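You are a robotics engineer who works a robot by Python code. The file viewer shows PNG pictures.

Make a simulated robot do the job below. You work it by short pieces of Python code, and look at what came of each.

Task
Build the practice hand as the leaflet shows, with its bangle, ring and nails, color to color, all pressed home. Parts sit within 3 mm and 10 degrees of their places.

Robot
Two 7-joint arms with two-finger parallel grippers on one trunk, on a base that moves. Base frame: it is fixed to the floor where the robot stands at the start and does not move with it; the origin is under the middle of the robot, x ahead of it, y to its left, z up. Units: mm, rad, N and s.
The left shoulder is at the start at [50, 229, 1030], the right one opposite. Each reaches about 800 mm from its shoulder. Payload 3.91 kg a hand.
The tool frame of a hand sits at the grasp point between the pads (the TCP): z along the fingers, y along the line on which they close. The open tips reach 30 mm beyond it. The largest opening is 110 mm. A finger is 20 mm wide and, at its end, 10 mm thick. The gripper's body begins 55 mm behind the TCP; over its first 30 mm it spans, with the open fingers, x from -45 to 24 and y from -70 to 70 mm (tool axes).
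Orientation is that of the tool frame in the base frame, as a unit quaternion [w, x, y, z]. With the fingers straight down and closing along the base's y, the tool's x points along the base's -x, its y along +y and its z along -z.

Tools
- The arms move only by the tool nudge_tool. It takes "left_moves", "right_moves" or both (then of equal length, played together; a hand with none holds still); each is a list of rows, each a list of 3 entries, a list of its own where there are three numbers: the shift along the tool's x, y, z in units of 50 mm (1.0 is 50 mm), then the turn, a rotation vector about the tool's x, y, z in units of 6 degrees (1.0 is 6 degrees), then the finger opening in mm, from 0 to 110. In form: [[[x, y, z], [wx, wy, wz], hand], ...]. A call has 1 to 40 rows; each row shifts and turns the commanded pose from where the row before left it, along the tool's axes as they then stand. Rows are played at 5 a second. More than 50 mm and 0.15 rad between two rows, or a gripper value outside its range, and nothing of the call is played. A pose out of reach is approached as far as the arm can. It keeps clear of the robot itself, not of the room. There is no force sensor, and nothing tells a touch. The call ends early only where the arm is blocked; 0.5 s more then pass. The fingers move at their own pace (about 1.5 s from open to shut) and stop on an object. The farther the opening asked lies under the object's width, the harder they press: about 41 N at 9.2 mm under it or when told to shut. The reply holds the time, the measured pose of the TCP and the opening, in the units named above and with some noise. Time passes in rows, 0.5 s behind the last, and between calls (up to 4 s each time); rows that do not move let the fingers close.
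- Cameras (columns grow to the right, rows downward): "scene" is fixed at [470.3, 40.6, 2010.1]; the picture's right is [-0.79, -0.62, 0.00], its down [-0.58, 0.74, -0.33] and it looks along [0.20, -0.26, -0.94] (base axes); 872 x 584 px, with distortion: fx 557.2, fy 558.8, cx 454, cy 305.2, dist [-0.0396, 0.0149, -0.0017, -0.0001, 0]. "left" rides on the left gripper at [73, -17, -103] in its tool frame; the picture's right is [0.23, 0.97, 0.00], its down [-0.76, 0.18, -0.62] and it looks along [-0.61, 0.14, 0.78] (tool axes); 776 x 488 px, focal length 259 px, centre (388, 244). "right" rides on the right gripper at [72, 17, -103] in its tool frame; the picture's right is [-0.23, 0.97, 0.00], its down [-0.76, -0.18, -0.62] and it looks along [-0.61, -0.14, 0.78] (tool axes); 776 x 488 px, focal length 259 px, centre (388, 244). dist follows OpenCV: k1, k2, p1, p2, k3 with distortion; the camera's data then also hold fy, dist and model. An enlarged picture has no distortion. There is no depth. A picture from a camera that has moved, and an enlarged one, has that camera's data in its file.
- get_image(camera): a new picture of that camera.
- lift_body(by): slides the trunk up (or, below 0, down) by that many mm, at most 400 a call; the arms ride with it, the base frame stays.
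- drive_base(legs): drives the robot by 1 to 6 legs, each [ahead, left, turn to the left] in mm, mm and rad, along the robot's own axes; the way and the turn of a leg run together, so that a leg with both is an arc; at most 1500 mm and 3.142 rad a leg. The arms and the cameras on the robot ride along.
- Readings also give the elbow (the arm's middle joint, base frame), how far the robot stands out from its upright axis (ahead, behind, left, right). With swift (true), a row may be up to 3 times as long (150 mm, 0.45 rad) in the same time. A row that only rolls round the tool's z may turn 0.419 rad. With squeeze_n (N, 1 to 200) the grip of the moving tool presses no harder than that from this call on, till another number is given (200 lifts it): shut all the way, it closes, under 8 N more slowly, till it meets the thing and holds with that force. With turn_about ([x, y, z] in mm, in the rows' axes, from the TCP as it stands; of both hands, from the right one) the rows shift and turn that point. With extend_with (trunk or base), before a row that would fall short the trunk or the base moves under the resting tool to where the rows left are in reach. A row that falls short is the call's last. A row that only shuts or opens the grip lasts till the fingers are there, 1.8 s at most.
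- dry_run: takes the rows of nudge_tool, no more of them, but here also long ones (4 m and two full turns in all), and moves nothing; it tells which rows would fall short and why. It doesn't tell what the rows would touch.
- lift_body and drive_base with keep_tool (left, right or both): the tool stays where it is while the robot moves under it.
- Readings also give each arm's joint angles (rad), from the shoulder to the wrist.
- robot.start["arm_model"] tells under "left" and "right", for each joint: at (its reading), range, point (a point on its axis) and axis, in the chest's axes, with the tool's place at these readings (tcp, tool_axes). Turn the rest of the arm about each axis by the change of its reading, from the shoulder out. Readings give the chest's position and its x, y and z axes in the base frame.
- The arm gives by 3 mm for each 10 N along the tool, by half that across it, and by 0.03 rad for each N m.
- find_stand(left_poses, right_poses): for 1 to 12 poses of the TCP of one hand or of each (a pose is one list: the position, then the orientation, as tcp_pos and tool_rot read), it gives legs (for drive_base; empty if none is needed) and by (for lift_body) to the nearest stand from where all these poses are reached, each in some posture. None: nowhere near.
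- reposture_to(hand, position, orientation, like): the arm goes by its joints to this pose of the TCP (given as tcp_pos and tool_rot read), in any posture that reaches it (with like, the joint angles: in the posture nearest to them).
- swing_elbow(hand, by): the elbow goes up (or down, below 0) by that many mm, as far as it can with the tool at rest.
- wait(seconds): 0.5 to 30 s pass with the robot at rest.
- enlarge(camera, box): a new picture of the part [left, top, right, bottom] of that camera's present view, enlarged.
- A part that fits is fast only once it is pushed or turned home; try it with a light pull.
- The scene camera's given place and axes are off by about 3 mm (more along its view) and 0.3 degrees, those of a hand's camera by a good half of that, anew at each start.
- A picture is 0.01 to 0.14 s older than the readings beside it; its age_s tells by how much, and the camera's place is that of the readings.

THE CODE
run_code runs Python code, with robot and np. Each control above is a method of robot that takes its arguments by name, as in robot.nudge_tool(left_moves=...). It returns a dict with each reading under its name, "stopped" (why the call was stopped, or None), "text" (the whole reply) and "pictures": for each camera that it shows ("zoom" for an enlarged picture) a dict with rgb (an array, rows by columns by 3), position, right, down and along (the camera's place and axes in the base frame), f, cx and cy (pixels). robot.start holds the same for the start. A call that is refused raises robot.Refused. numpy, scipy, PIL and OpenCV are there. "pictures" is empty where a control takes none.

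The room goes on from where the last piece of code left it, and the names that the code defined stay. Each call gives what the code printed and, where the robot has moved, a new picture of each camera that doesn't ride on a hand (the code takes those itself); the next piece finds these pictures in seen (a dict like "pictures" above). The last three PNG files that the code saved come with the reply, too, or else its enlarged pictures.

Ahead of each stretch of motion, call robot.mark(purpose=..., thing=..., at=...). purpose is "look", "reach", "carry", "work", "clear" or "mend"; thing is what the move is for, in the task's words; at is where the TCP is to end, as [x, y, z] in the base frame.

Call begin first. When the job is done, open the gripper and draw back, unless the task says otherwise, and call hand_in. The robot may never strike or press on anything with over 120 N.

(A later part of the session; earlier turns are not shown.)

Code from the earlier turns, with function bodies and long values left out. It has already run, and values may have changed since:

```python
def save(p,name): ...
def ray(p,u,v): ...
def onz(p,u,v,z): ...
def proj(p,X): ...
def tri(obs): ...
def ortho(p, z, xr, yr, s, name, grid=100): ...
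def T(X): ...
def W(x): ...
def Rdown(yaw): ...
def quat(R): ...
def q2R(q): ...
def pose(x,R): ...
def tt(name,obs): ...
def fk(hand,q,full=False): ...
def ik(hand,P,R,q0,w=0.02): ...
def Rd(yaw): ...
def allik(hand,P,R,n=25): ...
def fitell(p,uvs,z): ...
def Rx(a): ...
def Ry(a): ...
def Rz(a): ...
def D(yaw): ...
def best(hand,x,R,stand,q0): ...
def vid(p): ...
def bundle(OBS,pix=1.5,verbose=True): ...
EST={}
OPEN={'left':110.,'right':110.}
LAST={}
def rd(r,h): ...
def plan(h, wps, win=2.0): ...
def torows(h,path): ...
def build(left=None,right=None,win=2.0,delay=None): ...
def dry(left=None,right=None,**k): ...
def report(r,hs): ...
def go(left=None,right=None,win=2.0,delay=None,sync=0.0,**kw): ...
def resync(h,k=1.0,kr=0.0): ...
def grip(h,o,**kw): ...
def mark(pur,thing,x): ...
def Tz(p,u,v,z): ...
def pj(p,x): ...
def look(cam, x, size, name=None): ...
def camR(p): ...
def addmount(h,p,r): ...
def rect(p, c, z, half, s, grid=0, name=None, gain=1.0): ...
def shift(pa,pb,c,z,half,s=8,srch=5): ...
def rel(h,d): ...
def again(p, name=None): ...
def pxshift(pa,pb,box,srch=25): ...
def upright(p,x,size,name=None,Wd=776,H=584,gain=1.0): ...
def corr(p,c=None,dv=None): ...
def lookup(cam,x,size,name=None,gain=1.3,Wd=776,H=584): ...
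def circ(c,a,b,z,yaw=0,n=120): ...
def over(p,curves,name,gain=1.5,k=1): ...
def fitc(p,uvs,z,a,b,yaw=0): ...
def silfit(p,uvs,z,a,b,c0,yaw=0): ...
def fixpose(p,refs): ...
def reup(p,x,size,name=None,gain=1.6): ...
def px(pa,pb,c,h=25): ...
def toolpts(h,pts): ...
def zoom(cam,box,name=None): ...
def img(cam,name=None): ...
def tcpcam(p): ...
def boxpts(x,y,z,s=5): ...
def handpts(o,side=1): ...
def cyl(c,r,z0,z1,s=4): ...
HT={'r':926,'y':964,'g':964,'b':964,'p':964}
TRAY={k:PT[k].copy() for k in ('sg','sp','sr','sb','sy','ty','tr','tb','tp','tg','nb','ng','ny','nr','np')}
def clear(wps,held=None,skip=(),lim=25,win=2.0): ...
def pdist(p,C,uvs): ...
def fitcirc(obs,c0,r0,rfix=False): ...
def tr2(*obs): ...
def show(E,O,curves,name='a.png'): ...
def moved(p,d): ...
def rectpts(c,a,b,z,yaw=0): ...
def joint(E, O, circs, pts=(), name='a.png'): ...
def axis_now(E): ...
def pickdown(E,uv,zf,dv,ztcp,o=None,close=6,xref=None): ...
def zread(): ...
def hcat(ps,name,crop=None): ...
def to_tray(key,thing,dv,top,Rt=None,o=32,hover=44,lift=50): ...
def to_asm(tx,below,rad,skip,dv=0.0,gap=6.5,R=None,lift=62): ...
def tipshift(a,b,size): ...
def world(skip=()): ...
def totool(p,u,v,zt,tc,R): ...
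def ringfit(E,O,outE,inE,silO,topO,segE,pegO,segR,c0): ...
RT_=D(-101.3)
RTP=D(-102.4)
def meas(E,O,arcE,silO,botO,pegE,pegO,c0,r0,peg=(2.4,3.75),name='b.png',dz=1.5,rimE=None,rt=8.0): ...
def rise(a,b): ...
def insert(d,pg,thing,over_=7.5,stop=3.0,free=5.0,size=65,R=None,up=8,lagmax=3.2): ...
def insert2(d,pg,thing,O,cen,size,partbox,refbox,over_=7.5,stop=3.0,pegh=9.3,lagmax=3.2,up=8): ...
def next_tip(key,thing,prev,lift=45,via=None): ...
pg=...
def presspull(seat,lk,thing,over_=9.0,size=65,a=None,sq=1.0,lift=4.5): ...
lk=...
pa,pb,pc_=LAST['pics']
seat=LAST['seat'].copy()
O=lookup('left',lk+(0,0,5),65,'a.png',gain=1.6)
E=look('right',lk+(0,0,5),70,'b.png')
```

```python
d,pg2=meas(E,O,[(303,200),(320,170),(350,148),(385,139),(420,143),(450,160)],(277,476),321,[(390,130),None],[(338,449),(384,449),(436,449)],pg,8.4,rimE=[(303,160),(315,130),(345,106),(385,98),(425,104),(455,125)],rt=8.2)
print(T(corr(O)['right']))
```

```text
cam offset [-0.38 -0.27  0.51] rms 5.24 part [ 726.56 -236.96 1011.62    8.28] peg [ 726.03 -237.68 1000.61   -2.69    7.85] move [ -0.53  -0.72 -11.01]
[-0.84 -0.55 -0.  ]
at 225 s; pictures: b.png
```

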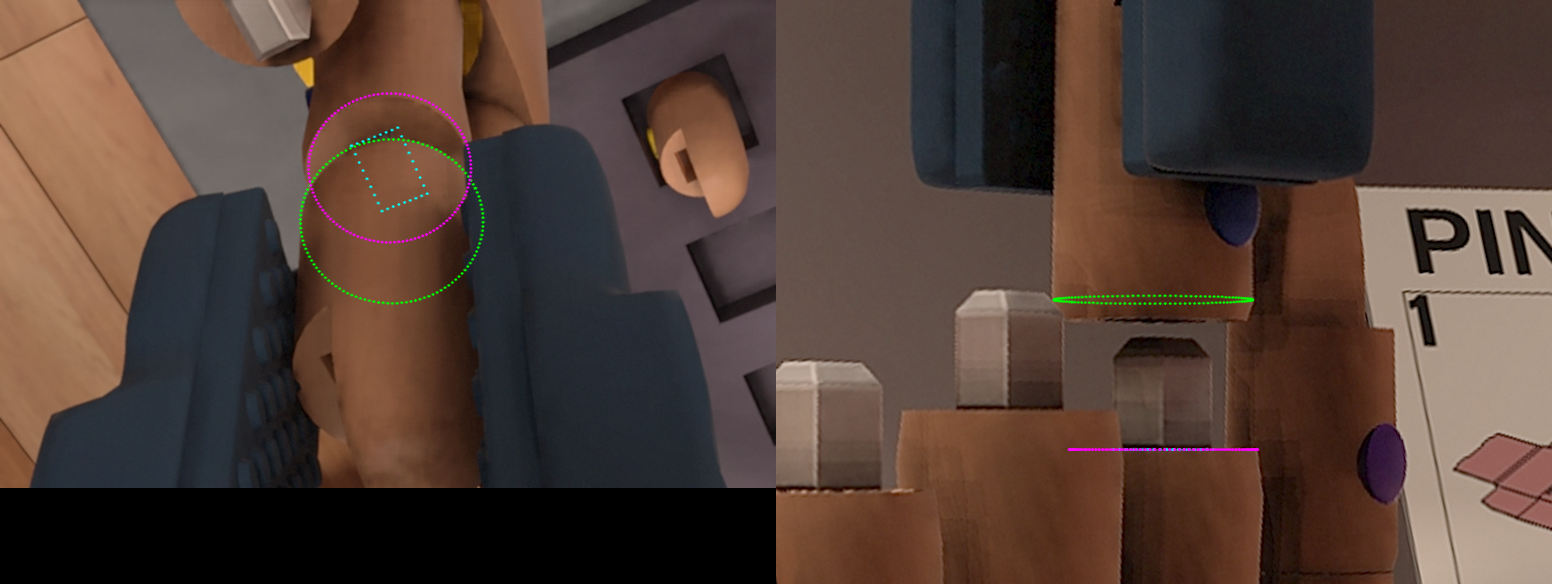

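```python
seat=seat+np.array([-0.6,-0.55,0]); 
mark('work','blue fingertip pressed home',seat)
go(right=[(seat+(0,0,10.2),None,None,4,0.8),(seat+(0,0,2.5),None,None,5)],win=1.0)
a=lookup('left',lk,65,gain=1.6); save(a,'a.png')
```

```text
right t=226.2 tcp [ 728.5  -237.15 1044.  ] off [ 1.54  2.53 -0.6 ] rot(mrad) [ 0. -3. -0.] open 15.0 q [ 1.87  0.71 -1.88  2.18 -1.44  1.35  0.07] chest z 1228.6
at 226 s; pictures: scene, a.png
```

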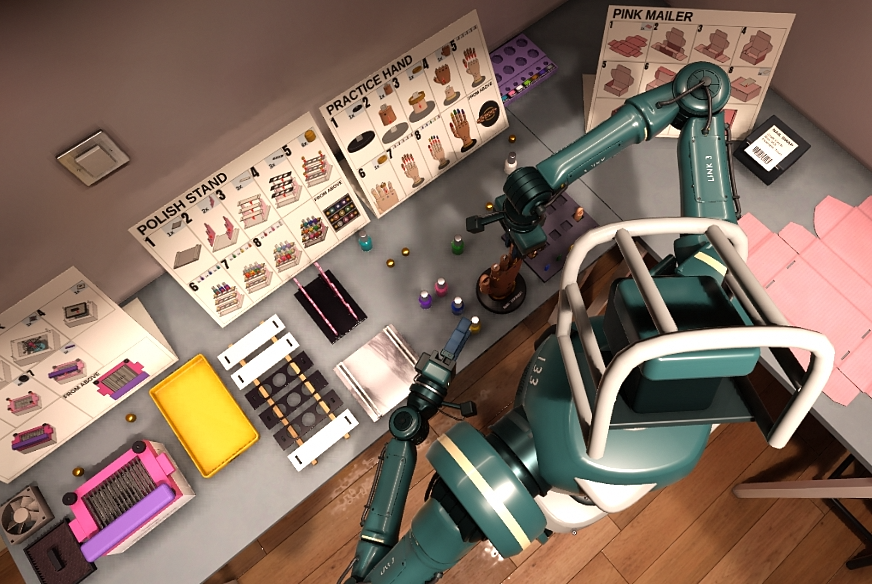

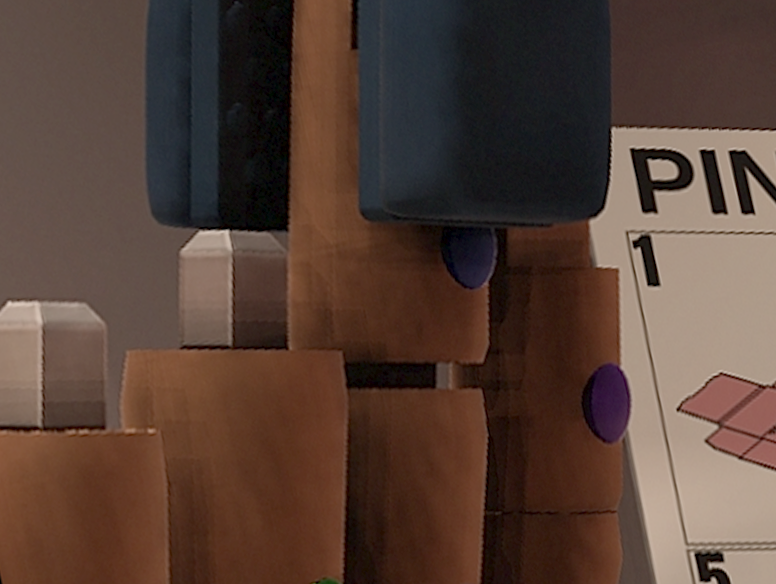

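```python
go(right=[(seat-(0,0,8.5),None,None,4),(seat-(0,0,8.5),None,None,4,2.5),(seat-(0,0,1),None,None,4)],win=1.0); b=lookup('left',lk,65,gain=1.6)
hcat([a,b],'a.png',(140,640))
print(pxshift(a,b,(370,120,600,260),60),pxshift(a,b,(180,200,280,400),30))
```

```text
right t=228.2 tcp [ 728.11 -237.23 1041.6 ] off [1.15 2.44 0.5 ] rot(mrad) [-1. -1. -0.] open 15.0 q [ 1.86  0.7  -1.88  2.18 -1.45  1.36  0.07] chest z 1228.3
(array([ 1.29, 19.23]), 0.85) (array([-4.56,  1.19]), 0.97)
at 228 s; pictures: scene, a.png
```

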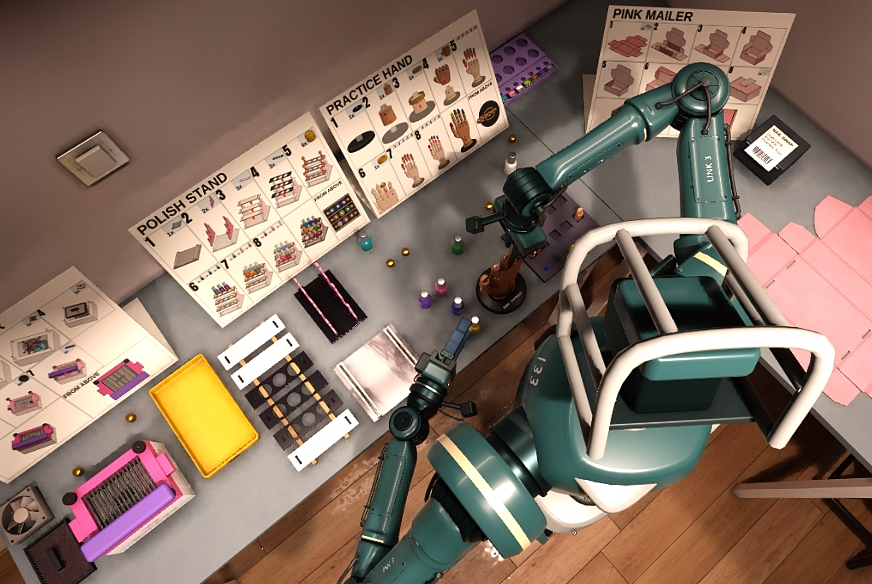

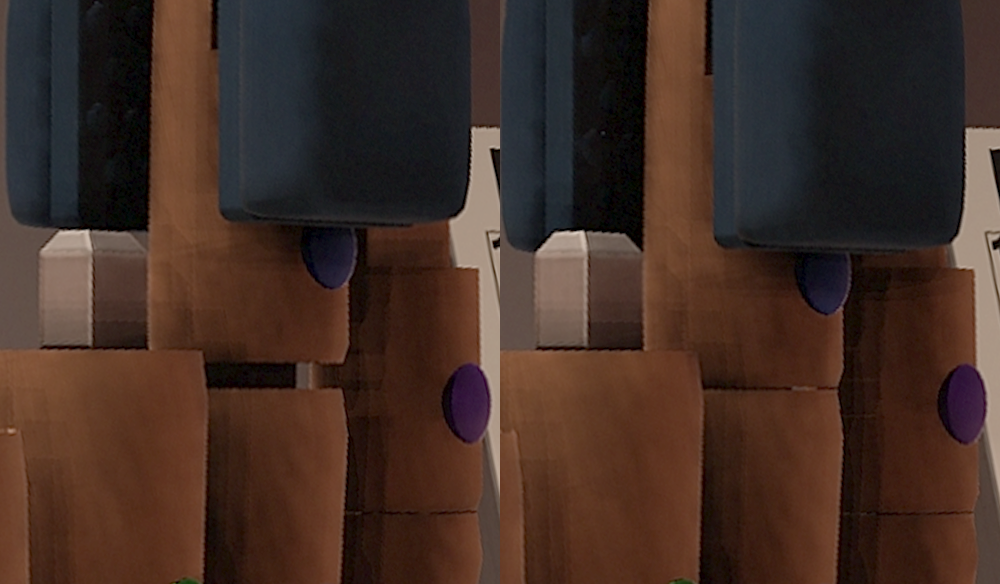

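```python
mark('work','light pull on the blue fingertip',seat+(0,0,1.8))
go(right=[(seat+(0,0,1.8),None,None,2)],win=1.0); c=lookup('left',lk,65,gain=1.6)
hcat([a,b,c],'a.png',(140,640))
```

```text
right t=228.9 tcp [ 728.03 -237.35 1041.6 ] off [ 1.08  2.32 -2.3 ] rot(mrad) [ 0.  0. -0.] open 15.0 q [ 1.86  0.71 -1.87  2.18 -1.45  1.36  0.07] chest z 1228.4
at 229 s; pictures: scene, a.png
```

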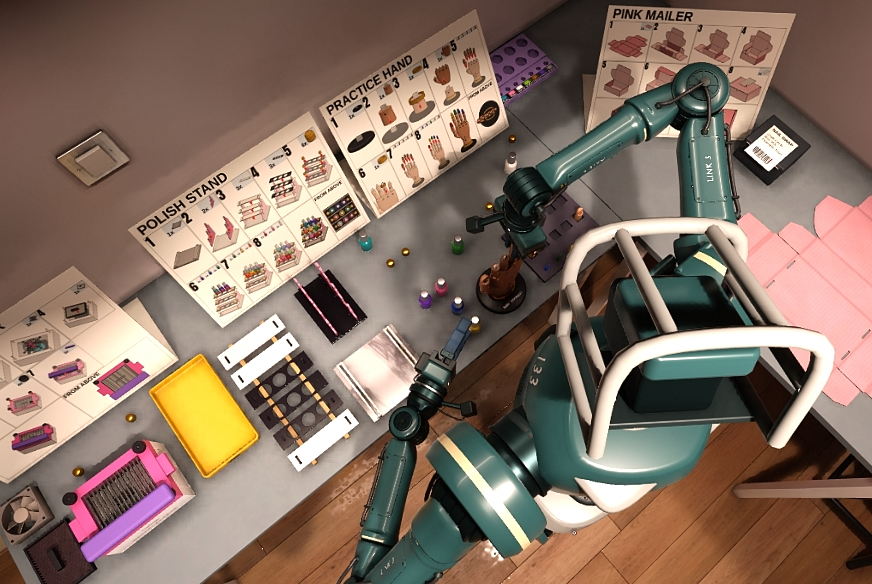

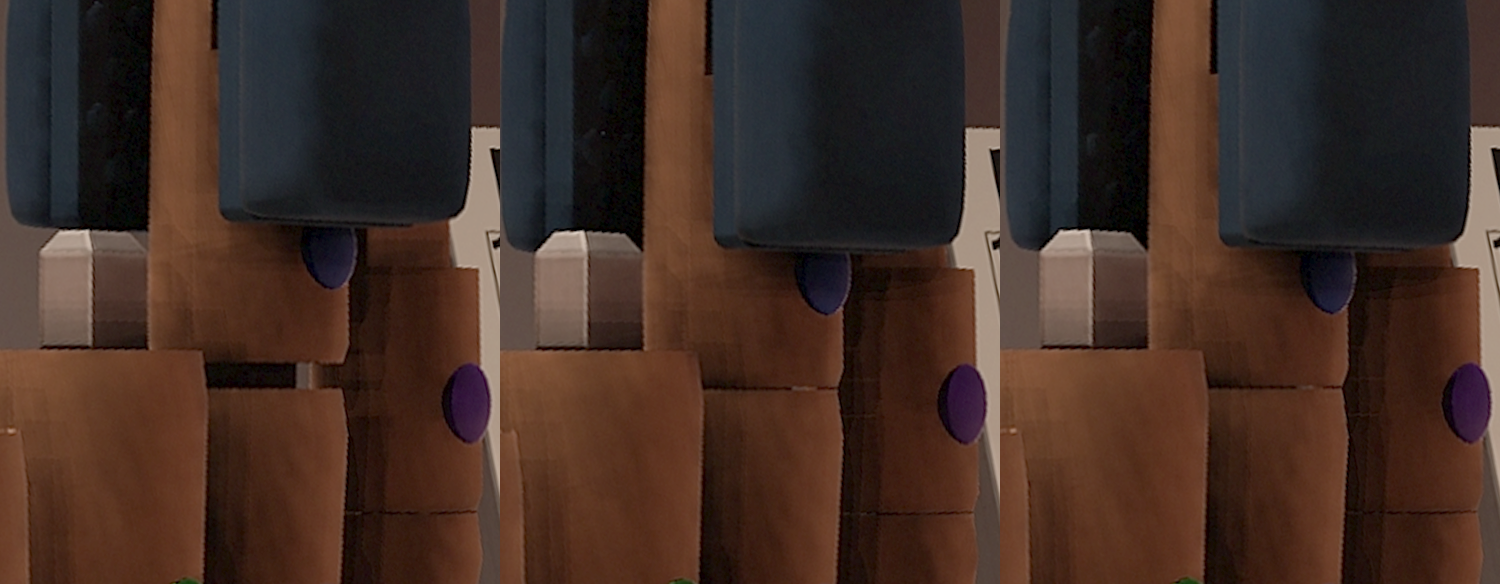

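```python
HT['b']=1044
x=next_tip('tg','green fingertip','blue fingertip',lift=50,via=np.array([748,-370,1070]))
E=look('right',np.array([x[0],x[1],820]),80,'a.png')
c=lookup('left',np.array([725.6,-225.8,990]),160,'b.png',gain=1.5)
```

```text
right t=229.9 tcp [ 728.24 -236.9  1042.7 ] off [ 1.28  2.78 -1.2 ] rot(mrad) [ 1. -1. -0.] open 28.3 q [ 1.86  0.71 -1.87  2.18 -1.45  1.36  0.07] chest z 1228.7
16 rows; near: {('fingers', 'finger b'): (2.8, 2), ('fingers', 'np'): (14.7, 15)}
right t=233.1 tcp [ 752.12 -492.48  886.5 ] off [2.56 2.15 0.  ] rot(mrad) [ 3. -3. -0.] open 30.2 q [ 1.58  1.29 -2.1   1.88 -1.74  1.07 -0.75] chest z 1230.6
at 233 s; pictures: scene, a.png, b.png
```

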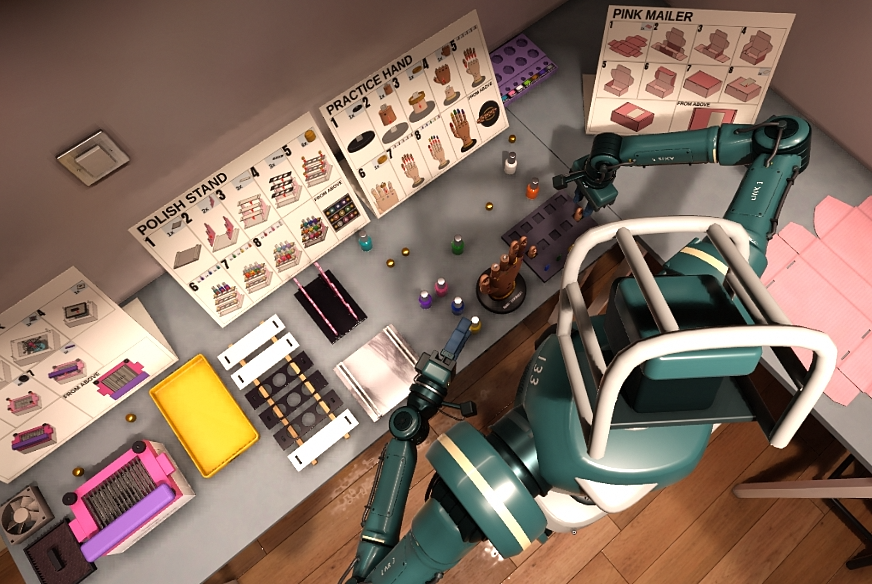

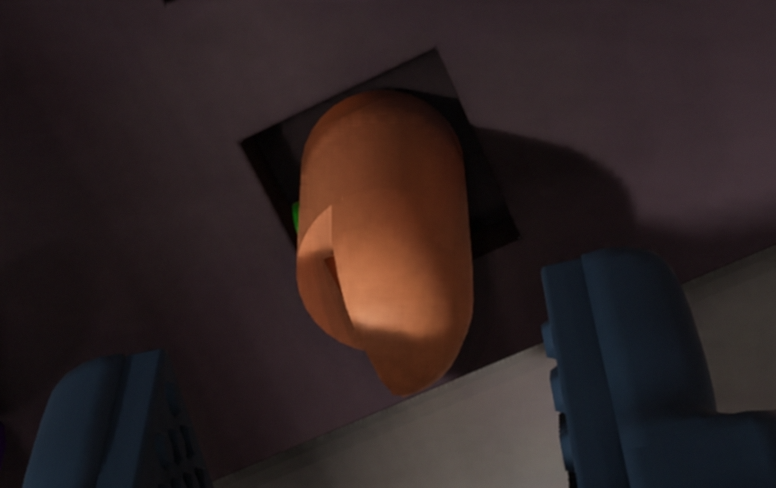

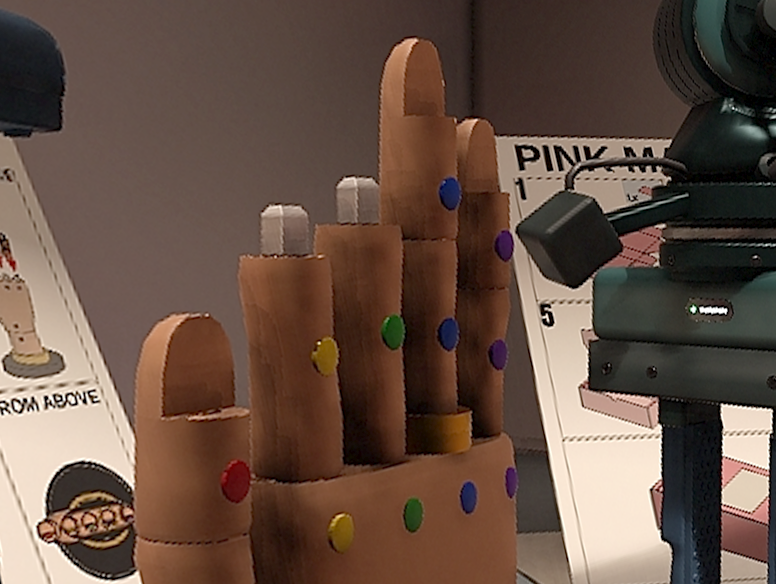

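```python
A=Tz(E,239,143,810); B=Tz(E,520,237,810); C=Tz(E,437,47,810); M=(A+B)/2; uv=pj(E,M)[0]; print(A,B,C,M,uv,axis_now(E))
r=pickdown(E,uv,810,0,845.5,28,6,x)
E=look('right',EST['right'][0]+(0,0,-25),70,'a.png')
```

```text
[ 738.62 -481.39  810.  ] [ 761.79 -503.51  810.  ] [ 761.59 -480.84  810.  ] [ 750.2  -492.45  810.  ] [381.97 190.83] [ 748.69 -492.79  887.1 ]
feature [ 750.2  -492.45  810.  ] shift [1.51 0.34]
right t=234.3 tcp [ 754.27 -492.01  844.9 ] off [ 4.21  2.13 -0.6 ] rot(mrad) [ 3. -3. -0.] open 28.2 q [ 1.48  1.22 -2.12  1.79 -1.77  0.96 -0.73] chest z 1230.6
right t=235.1 tcp [ 754.25 -491.91  845.  ] off [ 4.19  2.22 -0.5 ] rot(mrad) [ 3. -3. -0.] open 16.1 q [ 1.52  1.22 -2.17  1.8  -1.76  0.95 -0.73] chest z 1229.6
at 235 s; pictures: scene, a.png
```

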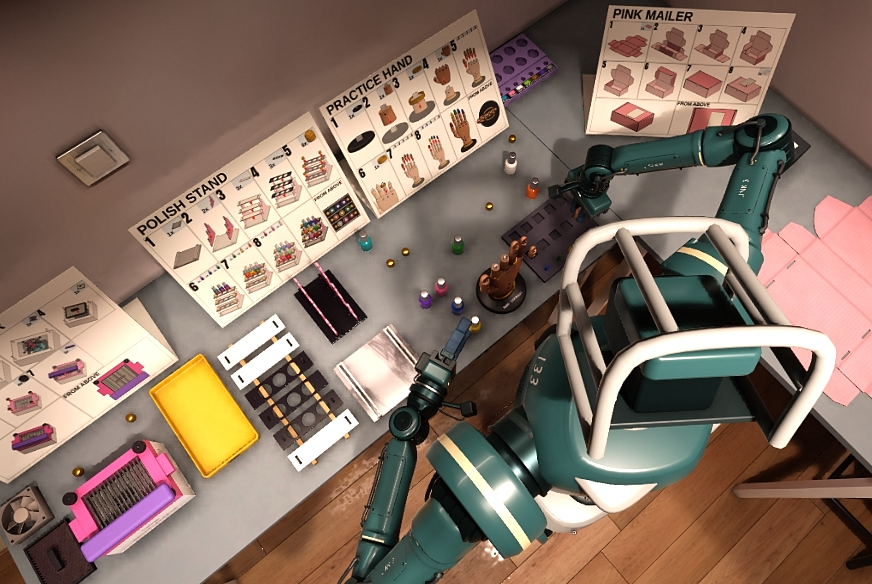

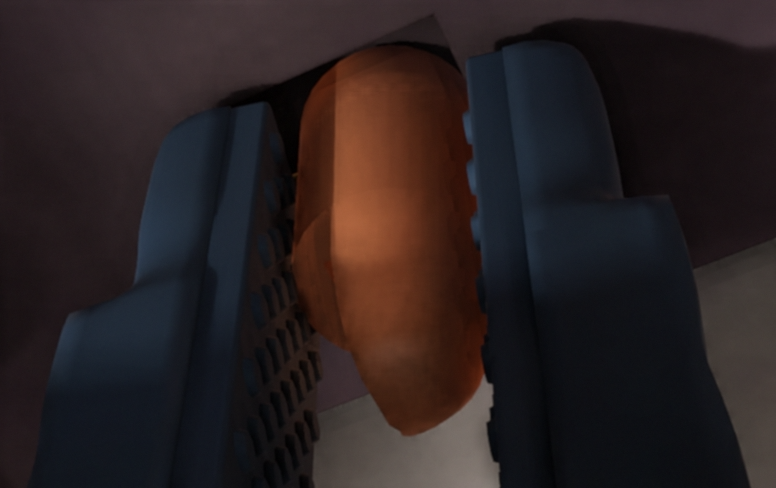

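```python
TRAY.pop('tg',None)
pg=np.array([726.2,-213.6,1003.8]); tgt=np.array([727.0,-215.4,1003.8+41.3+14]); p=EST['right'][0]
wr=[(p+(0,0,25),None,None,16),(p+(0,10,90),None,None,40),(np.array([745,-330,1085]),RTP,None,44),(np.array([728,-232,1106]),RTP,None,40),(tgt+(0,0,38),RTP,None,25),(tgt,RTP,None,12)]
clear(wr,held=(9,42),lim=20)
```

```text
17 rows; near: {('part', 'finger b'): (4.0, 13), ('fingers', 'finger b'): (4.7, 15), ('part', 'finger g'): (4.1, 16)}
at 235 s; pictures: none, as the robot has not moved
```

```python
mark('carry','green fingertip',tgt-(0,0,14))
go(right=wr)
lk=pg+(0,0,8)
O=lookup('left',lk+(0,0,5),65,'a.png',gain=1.6)
E=look('right',lk+(0,0,2),70,'b.png')
```

```text
right t=238.8 tcp [ 728.58 -213.98 1057.4 ] off [ 1.58  1.42 -1.7 ] rot(mrad) [ 3. -3. -0.] open 16.1 q [ 1.89  0.63 -1.85  2.15 -1.4   1.36  0.11] chest z 1229.2
at 239 s; pictures: scene, a.png, b.png
```

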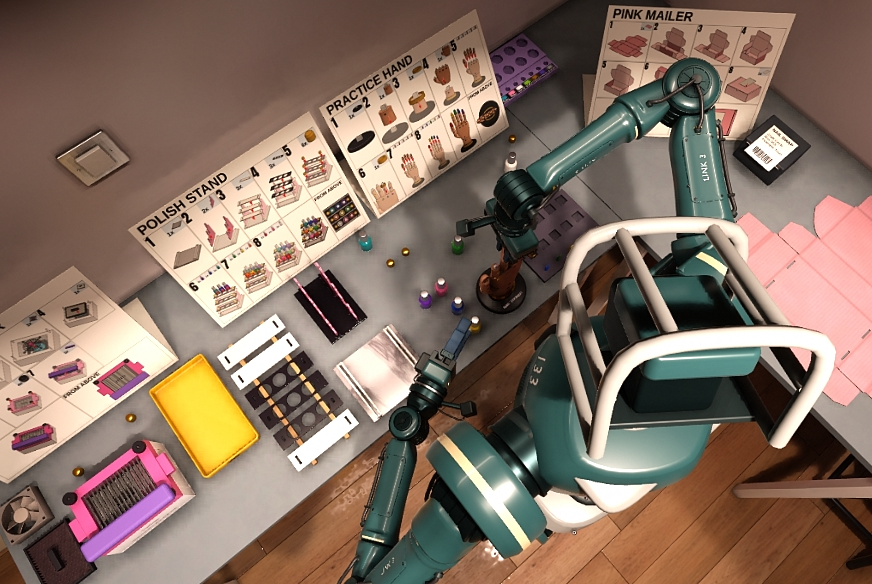

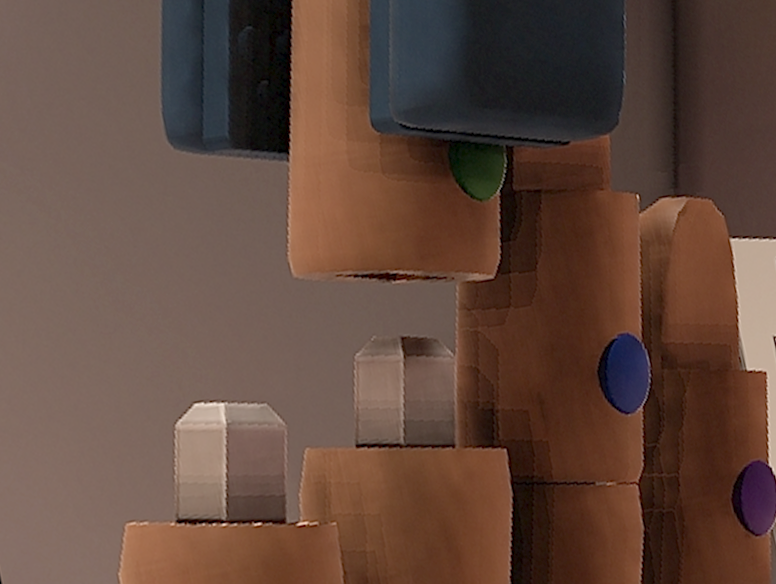

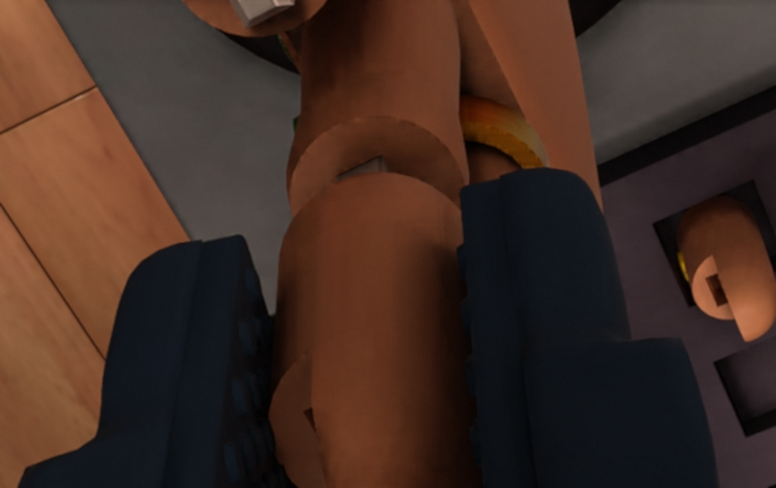

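```python
d,pg2=meas(E,O,[(281,245),(300,208),(335,181),(385,172),(425,182),(455,203)],(288,501),281,[None,None],[(356,446),(403,446),(455,446)],pg,8.8,rimE=[(291,185),(305,148),(340,124),(385,116),(425,127),(455,158)],rt=8.4)
```

```text
cam offset [-0.58 -0.39  0.34] rms 0.24 part [ 725.17 -213.08 1018.13    8.89] peg [ 724.62 -213.97 1003.89    0.07    8.34] move [ -0.54  -0.89 -14.24]
at 239 s; pictures: b.png
```

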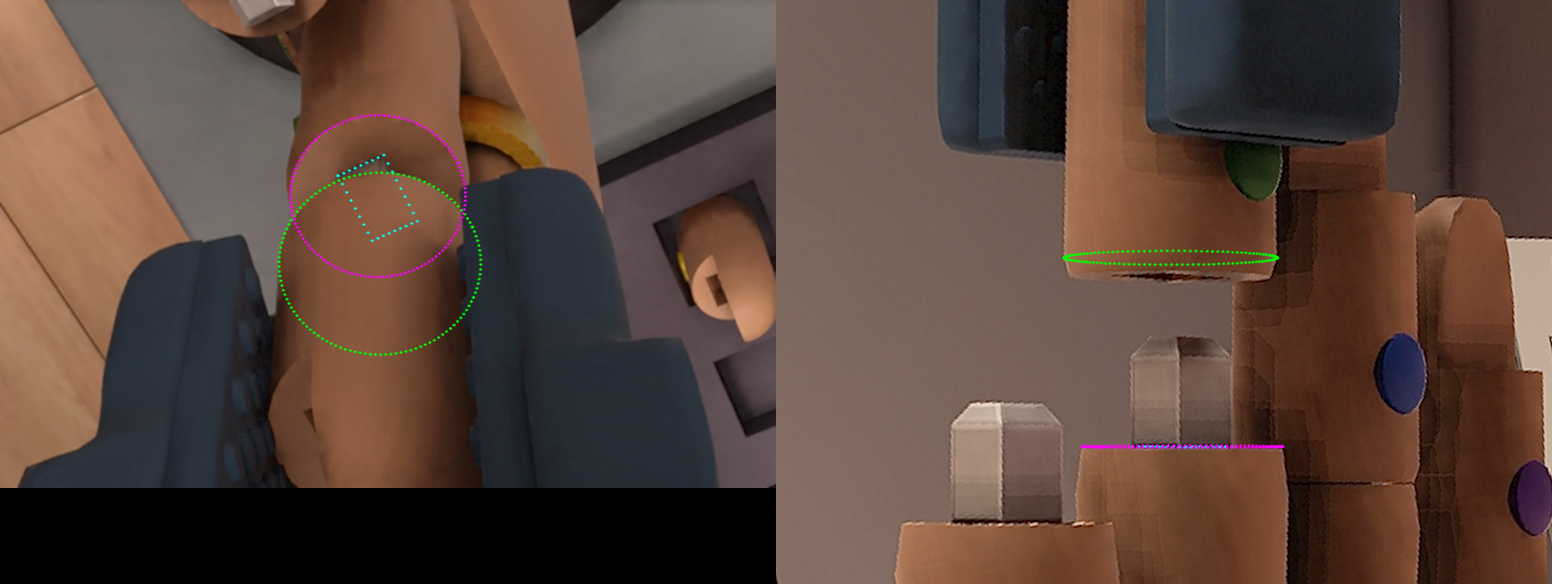

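```python
def slide_on(d,O,cen,size,partbox,refbox,lk,stop=2.5,pegh=9.3):
    p0=EST['right'][0].copy(); free=-d[2]-pegh; dn=max(free-1.5,0.5); k=776/size
    go(right=[(p0+(d[0],d[1],-dn*0.6),None,None,4,1.0),(p0+(d[0],d[1],-dn),None,None,4,0.6)],win=1.0)
    O2=lookup('left',cen,size,gain=1.6); rt=T(corr(O)['right'])
    sp,m1=pxshift(O,O2,partbox,90); sr,m2=pxshift(O,O2,refbox,30); s_=(sp-sr)/k
    err=d[:2]@rt[:2]-s_[0]; print('moved',s_,m1,m2,'lateral error',round(err,2),'drop',round(dn,2))
    c=np.zeros(3)
    if min(m1,m2)>0.75 and abs(s_[1]-dn)<1.5 and abs(err)<2.2:
        c[2]=s_[1]-dn
        if 0.35<abs(err): c[:2]=err*rt[:2]
    else:
        print('match doubtful'); save(O2,'a.png'); return p0+d,None
    seat=p0+d+c; wp=[(seat+(0,0,stop),None,None,5)]
    if np.any(c[:2]): wp=[(rel('right',(c[0],c[1],-0.4)),None,None,4,0.8)]+wp
    go(right=wp,win=1.0)
    a=lookup('left',lk,size,gain=1.6); hcat([O2,a],'a.png',(140,640)); return seat,a
def press_check(seat0,lk,thing,a,over_=8.5,pull=1.55,size=65):
    # seat0: commanded pose at which a loose part would just close its seam
    mark('work',thing+' pressed home',seat0)
    go(right=[(seat0-(0,0,over_),None,None,4),(seat0-(0,0,over_),None,None,4,2.5),(seat0-(0,0,1),None,None,4)],win=1.0); b=lookup('left',lk,size,gain=1.6)
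    mark('work','light pull on the '+thing,seat0+(0,0,pull))
    go(right=[(seat0+(0,0,pull),None,None,2)],win=1.0); c=lookup('left',lk,size,gain=1.6)
    hcat([a,b,c],'a.png',(140,640)); return b,c
pg=pg2; 
seat,a=slide_on(d,O,lk+(0,0,5),65,(280,140,450,290),(160,390,300,560),lk)
```

```text
right t=239.6 tcp [ 728.26 -213.44 1055.9 ] off [1.8  2.85 0.24] rot(mrad) [ 1. -4. -0.] open 16.1 q [ 1.89  0.63 -1.85  2.15 -1.41  1.35  0.11] chest z 1229.2
moved [-0.18  3.57] 0.96 0.97 lateral error 1.14 drop 3.44
right t=240.9 tcp [ 727.23 -214.79 1047.6 ] off [1.69 2.17 0.1 ] rot(mrad) [ 3. -3. -0.] open 16.1 q [ 1.87  0.63 -1.87  2.16 -1.43  1.34  0.12] chest z 1229.2
at 241 s; pictures: scene, a.png
```

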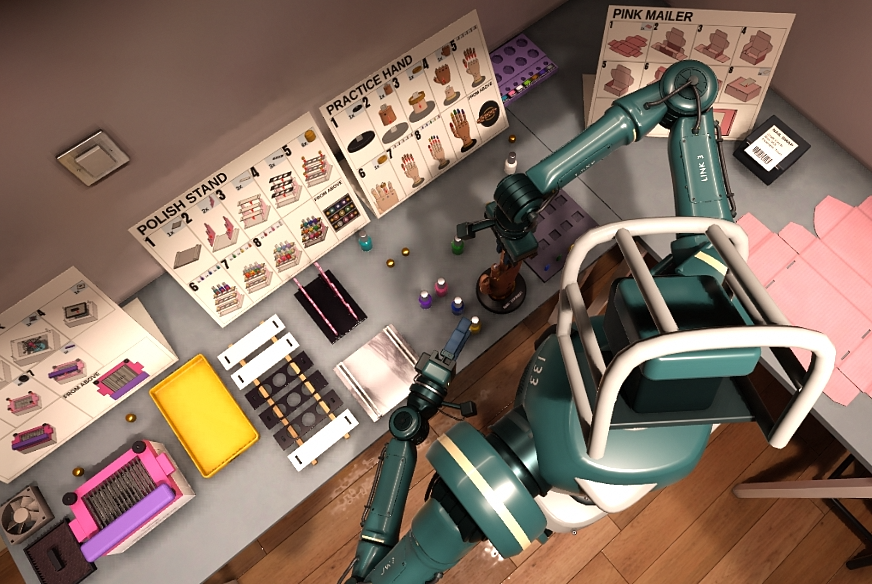

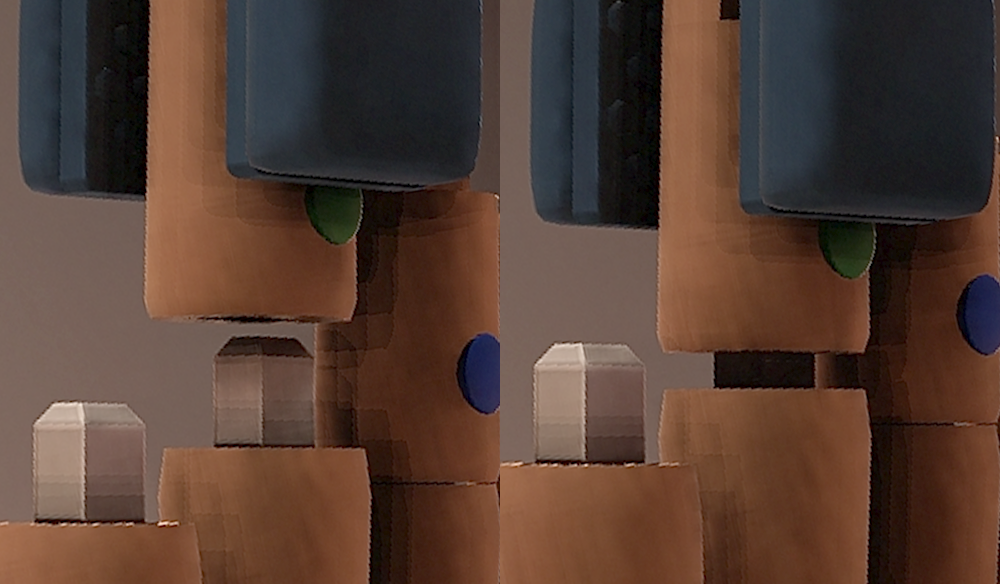

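```python
seat0=seat-(0,0,0.4)
b,c=press_check(seat0,lk,'green fingertip',a,pull=1.6)
```

```text
right t=242.9 tcp [ 727.55 -215.33 1044.5 ] off [2.02 1.62 0.9 ] rot(mrad) [ 3. -6.  2.] open 16.1 q [ 1.86  0.63 -1.87  2.16 -1.44  1.34  0.12] chest z 1229.4
right t=243.6 tcp [ 727.48 -215.45 1044.6 ] off [ 1.94  1.5  -1.6 ] rot(mrad) [ 4. -4.  2.] open 16.1 q [ 1.86  0.63 -1.87  2.16 -1.44  1.34  0.12] chest z 1228.5
at 244 s; pictures: scene, a.png
```

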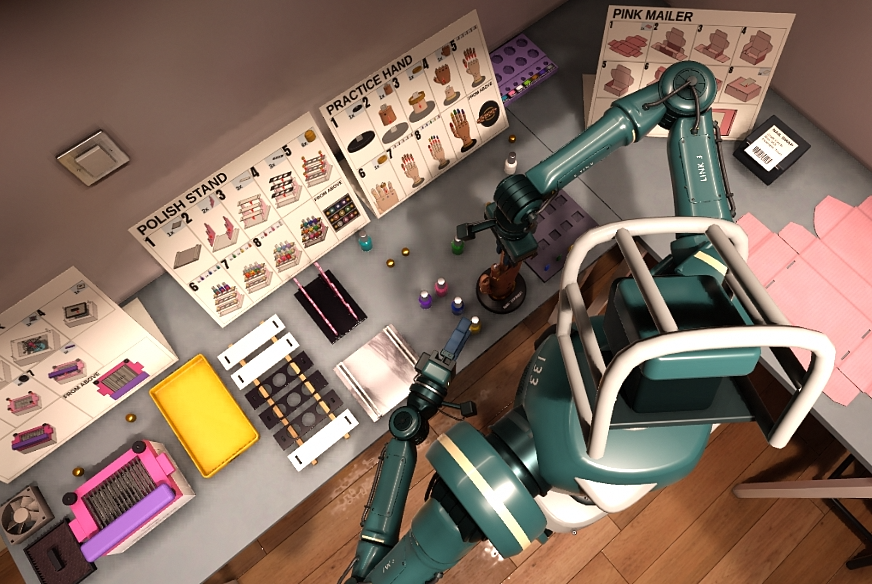

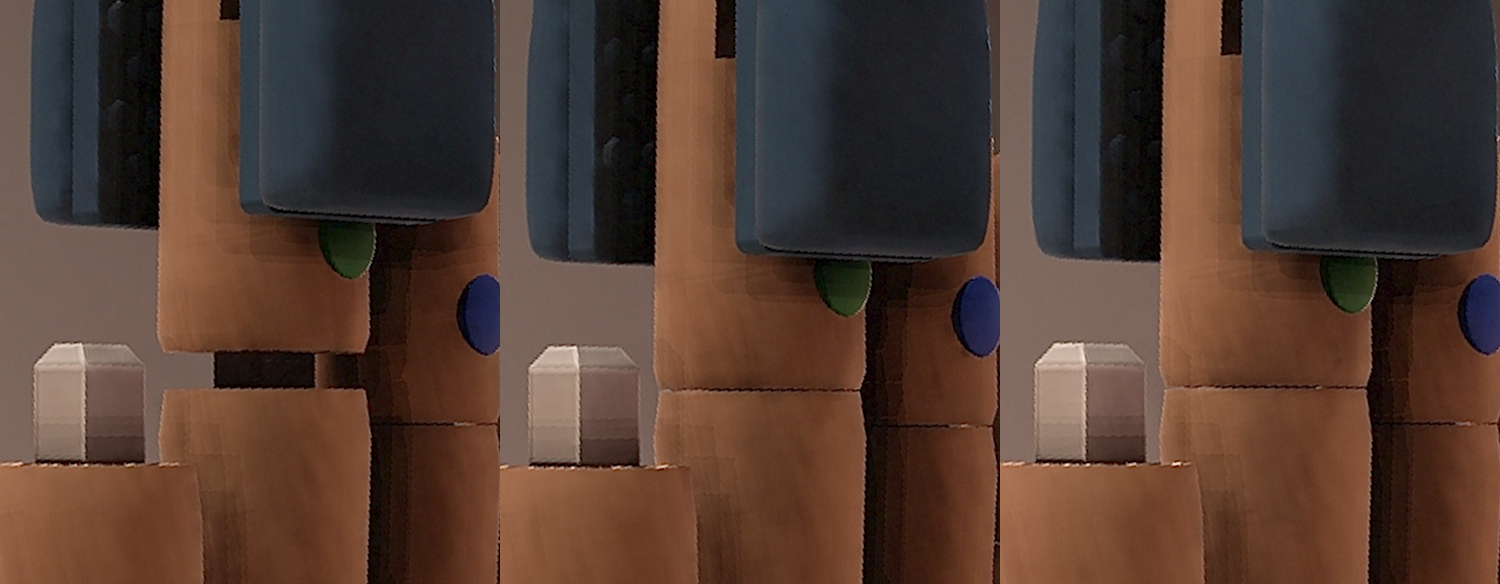

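```python
HT['g']=1049
x=TRAY['ty']; p=EST['right'][0]; t=np.array([x[0]-0.5,x[1]-0.5,886.5])
OPEN_bak=OPEN['right']; OPEN['right']=28
wr=[(p+(0,0,52),None,None,28),(np.array([750,-300,1085]),RT_,30,42),(np.array([752,-343,1020]),RT_,30,42),(t+(2,0,50),None,30,42),(t,None,30,22)]
clear(wr+[(t-(0,0,42),None,28,20)],None,skip=('ty',),lim=30)
OPEN['right']=OPEN_bak
```

```text
15 rows; near: {('fingers', 'finger b'): (3.9, 0), ('fingers', 'finger g'): (2.7, 2), ('fingers', 'finger p'): (22.6, 5), ('camera', 'finger p'): (24.7, 11), ('body', 'finger p'): (23.7, 10), ('fingers', 'nb'): (14.3, 14), ('camera', 'palm'): (19.4, 13), ('body', 'palm'): (23.3, 14)}
at 244 s; pictures: none, as the robot has not moved
```

```python
mark('clear','green fingertip',rel('right',(0,0,52)))
grip('right',28,squeeze_n=200)
mark('reach','yellow fingertip',(x[0],x[1],845))
go(right=wr)
E=look('right',np.array([x[0],x[1],820]),80,'a.png')
c=lookup('left',np.array([725.6,-225.8,990]),160,'b.png',gain=1.5)
```

```text
right t=244.2 tcp [ 727.43 -215.26 1045.9 ] off [ 1.9  1.7 -0.3] rot(mrad) [ 4. -4.  2.] open 28.2 q [ 1.86  0.63 -1.86  2.16 -1.44  1.34  0.12] chest z 1228.7
right t=247.1 tcp [ 749.56 -339.1   884.7 ] off [ 2.19  2.78 -1.8 ] rot(mrad) [-3. -0. -2.] open 30.3 q [ 1.56  0.92 -2.1   2.02 -1.83  1.1  -0.22] chest z 1227.5
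at 247 s; pictures: scene, a.png, b.png
```

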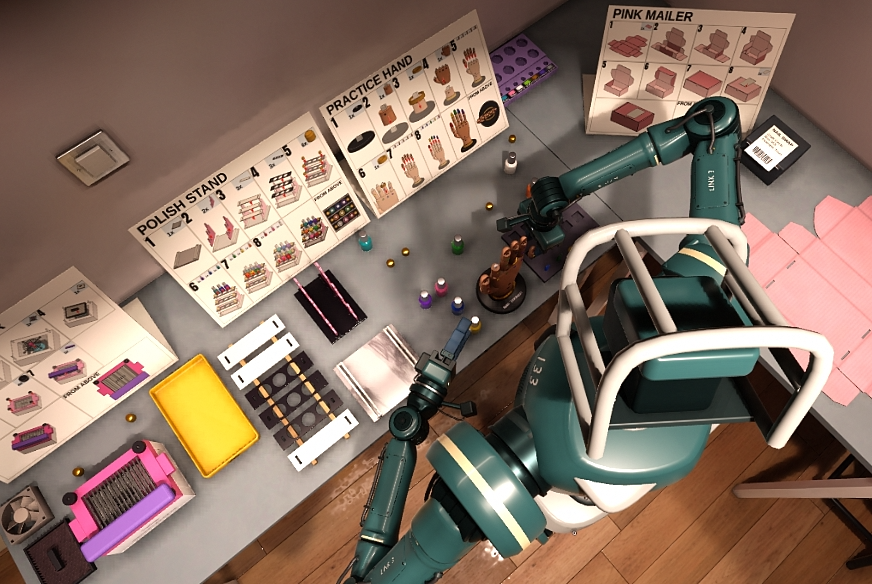

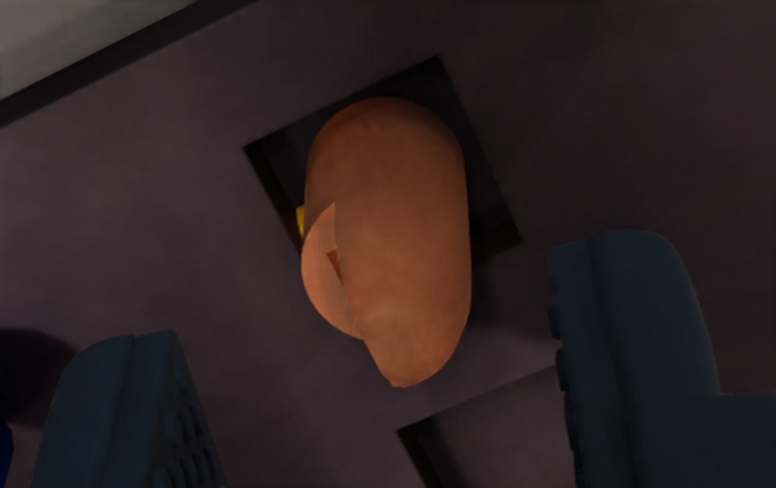

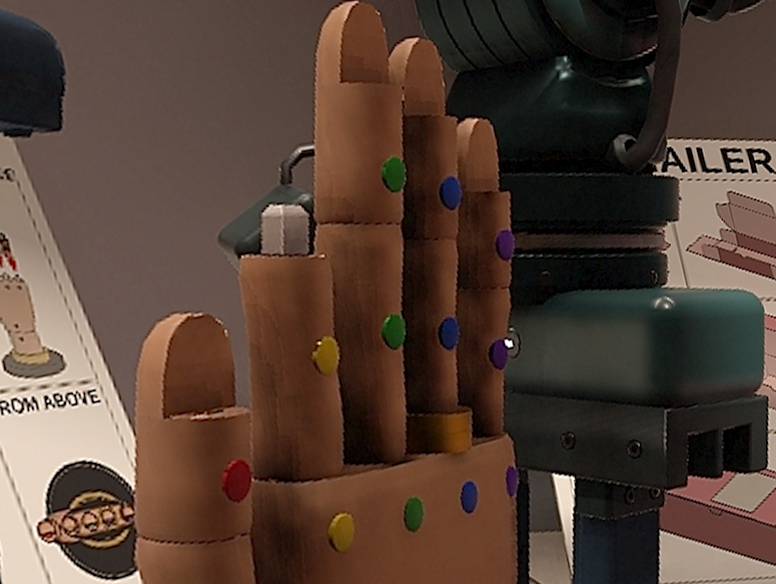

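```python
A=Tz(E,243,148,810); B=Tz(E,521,241,810); C=Tz(E,438,55,810); M=(A+B)/2; uv=pj(E,M)[0]; print(A,B,C,M,uv,axis_now(E))
r=pickdown(E,uv,810,0,845.5,28,6,x)
E=look('right',EST['right'][0]+(0,0,-25),70,'a.png')
TRAY.pop('ty',None)
pg=np.array([724.6,-189.7,997.5]); tgt=np.array([725.8,-192.4,997.5+40.9+13]); p=EST['right'][0]
wr=[(p+(0,0,25),None,None,16),(p+(4,-2,90),None,None,40),(np.array([754,-338,1030]),RTP,None,44),(np.array([745,-285,1105]),RTP,None,44),(np.array([728,-208,1110]),RTP,None,40),(tgt+(0,0,48),RTP,None,25),(tgt,RTP,None,14)]
clear(wr,held=(9,42),lim=20)
```

```text
[ 736.52 -329.33  810.  ] [ 759.46 -351.31  810.  ] [ 759.18 -328.83  810.  ] [ 747.99 -340.32  810.  ] [384.45 195.32] [ 748.07 -339.39  884.  ]
feature [ 747.99 -340.32  810.  ] shift [-0.09 -0.93]
right t=248.6 tcp [ 750.3 -341.5  845.7] off [ 2.43 -0.11  0.2 ] rot(mrad) [-3. -0. -2.] open 27.7 q [ 1.5   0.88 -2.14  1.95 -1.89  1.02 -0.2 ] chest z 1226.8
right t=249.1 tcp [ 750.3 -341.5  845.6] off [ 2.43 -0.11  0.1 ] rot(mrad) [-3. -0. -2.] open 16.0 q [ 1.5   0.88 -2.14  1.95 -1.89  1.02 -0.2 ] chest z 1226.8
16 rows; near: {('fingers', 'nb'): (19.8, 0), ('camera', 'palm'): (19.8, 0), ('part', 'finger b'): (18.6, 9), ('part', 'finger g'): (2.7, 11), ('fingers', 'finger g'): (1.2, 15), ('part', 'finger y'): (2.5, 15)}
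at 249 s; pictures: scene, a.png
```

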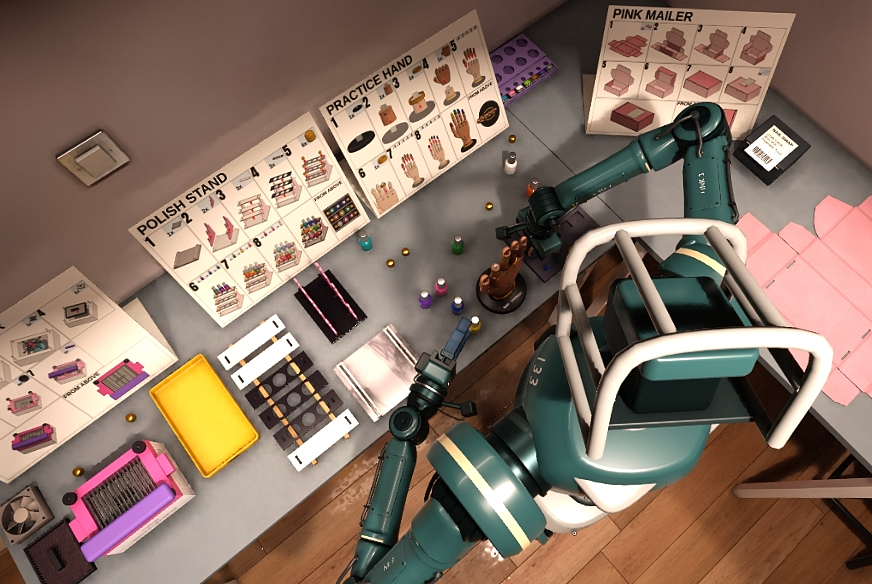

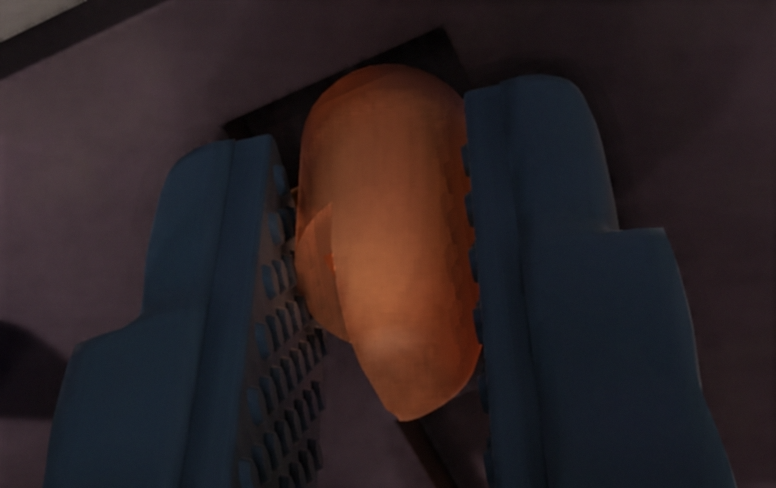

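```python
wr=[(p+(0,0,25),None,None,16),(p+(4,-2,90),None,None,40),(np.array([754,-338,1030]),RTP,None,44),(np.array([745,-285,1105]),RTP,None,44),(np.array([727,-200,1112]),RTP,None,40),(tgt+(0,1,48),RTP,None,25),(tgt,RTP,None,14)]
clear(wr,held=(9,42),lim=20)
mark('carry','yellow fingertip',tgt-(0,0,13))
go(right=wr)
lk=pg+(0,0,8)
O=lookup('left',lk+(0,0,5),65,'a.png',gain=1.6)
E=look('right',lk+(0,0,2),70,'b.png')
```

```text
16 rows; near: {('fingers', 'nb'): (19.8, 0), ('camera', 'palm'): (19.8, 0), ('part', 'finger b'): (19.2, 9), ('part', 'finger g'): (4.0, 15), ('fingers', 'finger g'): (1.2, 15), ('part', 'finger y'): (2.5, 15)}
right t=252.8 tcp [ 727.17 -192.37 1051.6 ] off [1.37 0.03 0.2 ] rot(mrad) [-3. -0. -0.] open 15.9 q [ 1.89  0.55 -1.86  2.12 -1.4   1.33  0.15] chest z 1230.8
at 253 s; pictures: scene, a.png, b.png
```

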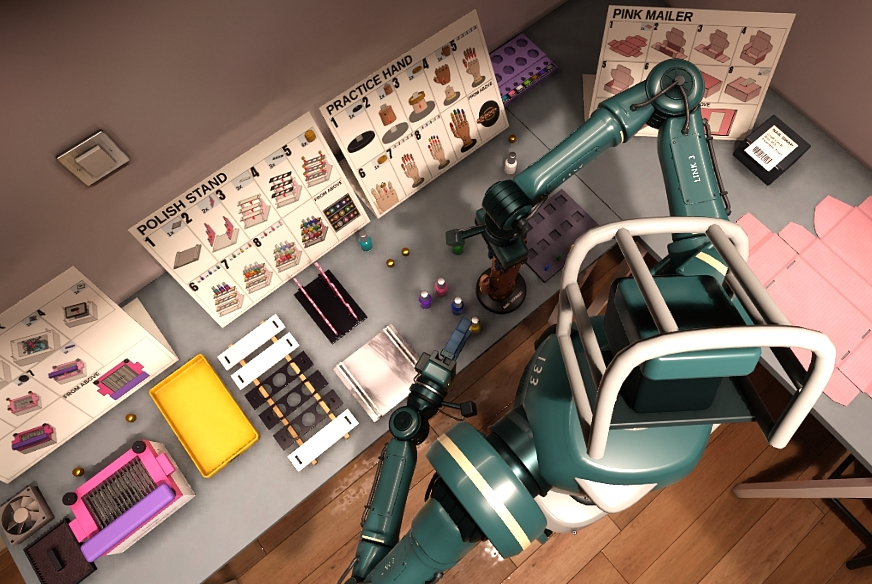

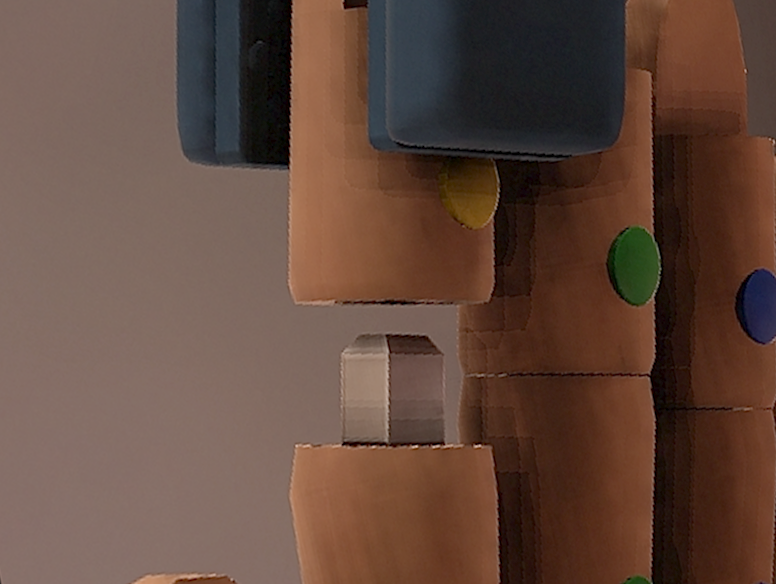

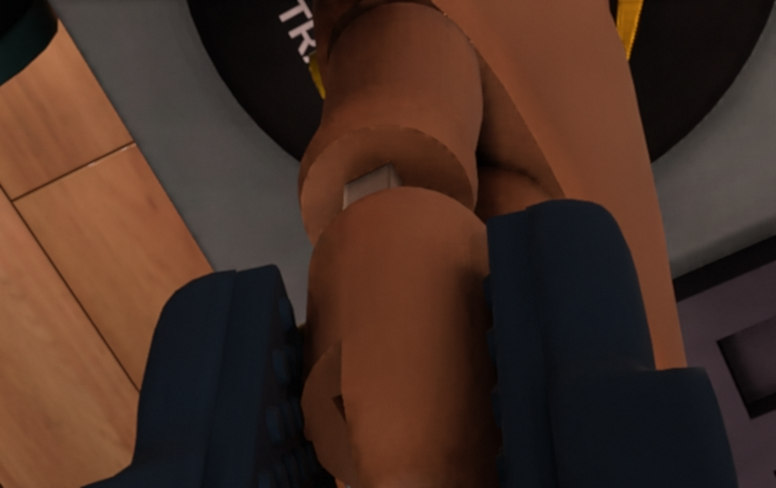

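```python
d,pg2=meas(E,O,[(311,258),(330,220),(365,194),(410,186),(450,197),(480,220)],(288,496),305,[(344,184),(390,164)],[(342,444),(387,444),(444,444)],pg,8.7,rimE=[(302,195),(315,160),(350,133),(392,126),(432,137),(462,165)],rt=8.3)
```

```text
cam offset [ 0.28  0.45 -0.03] rms 0.47 part [ 725.56 -191.35 1009.64    8.78] peg [ 724.21 -189.95  997.81    0.06    8.13] move [ -1.35   1.41 -11.83]
at 253 s; pictures: b.png
```

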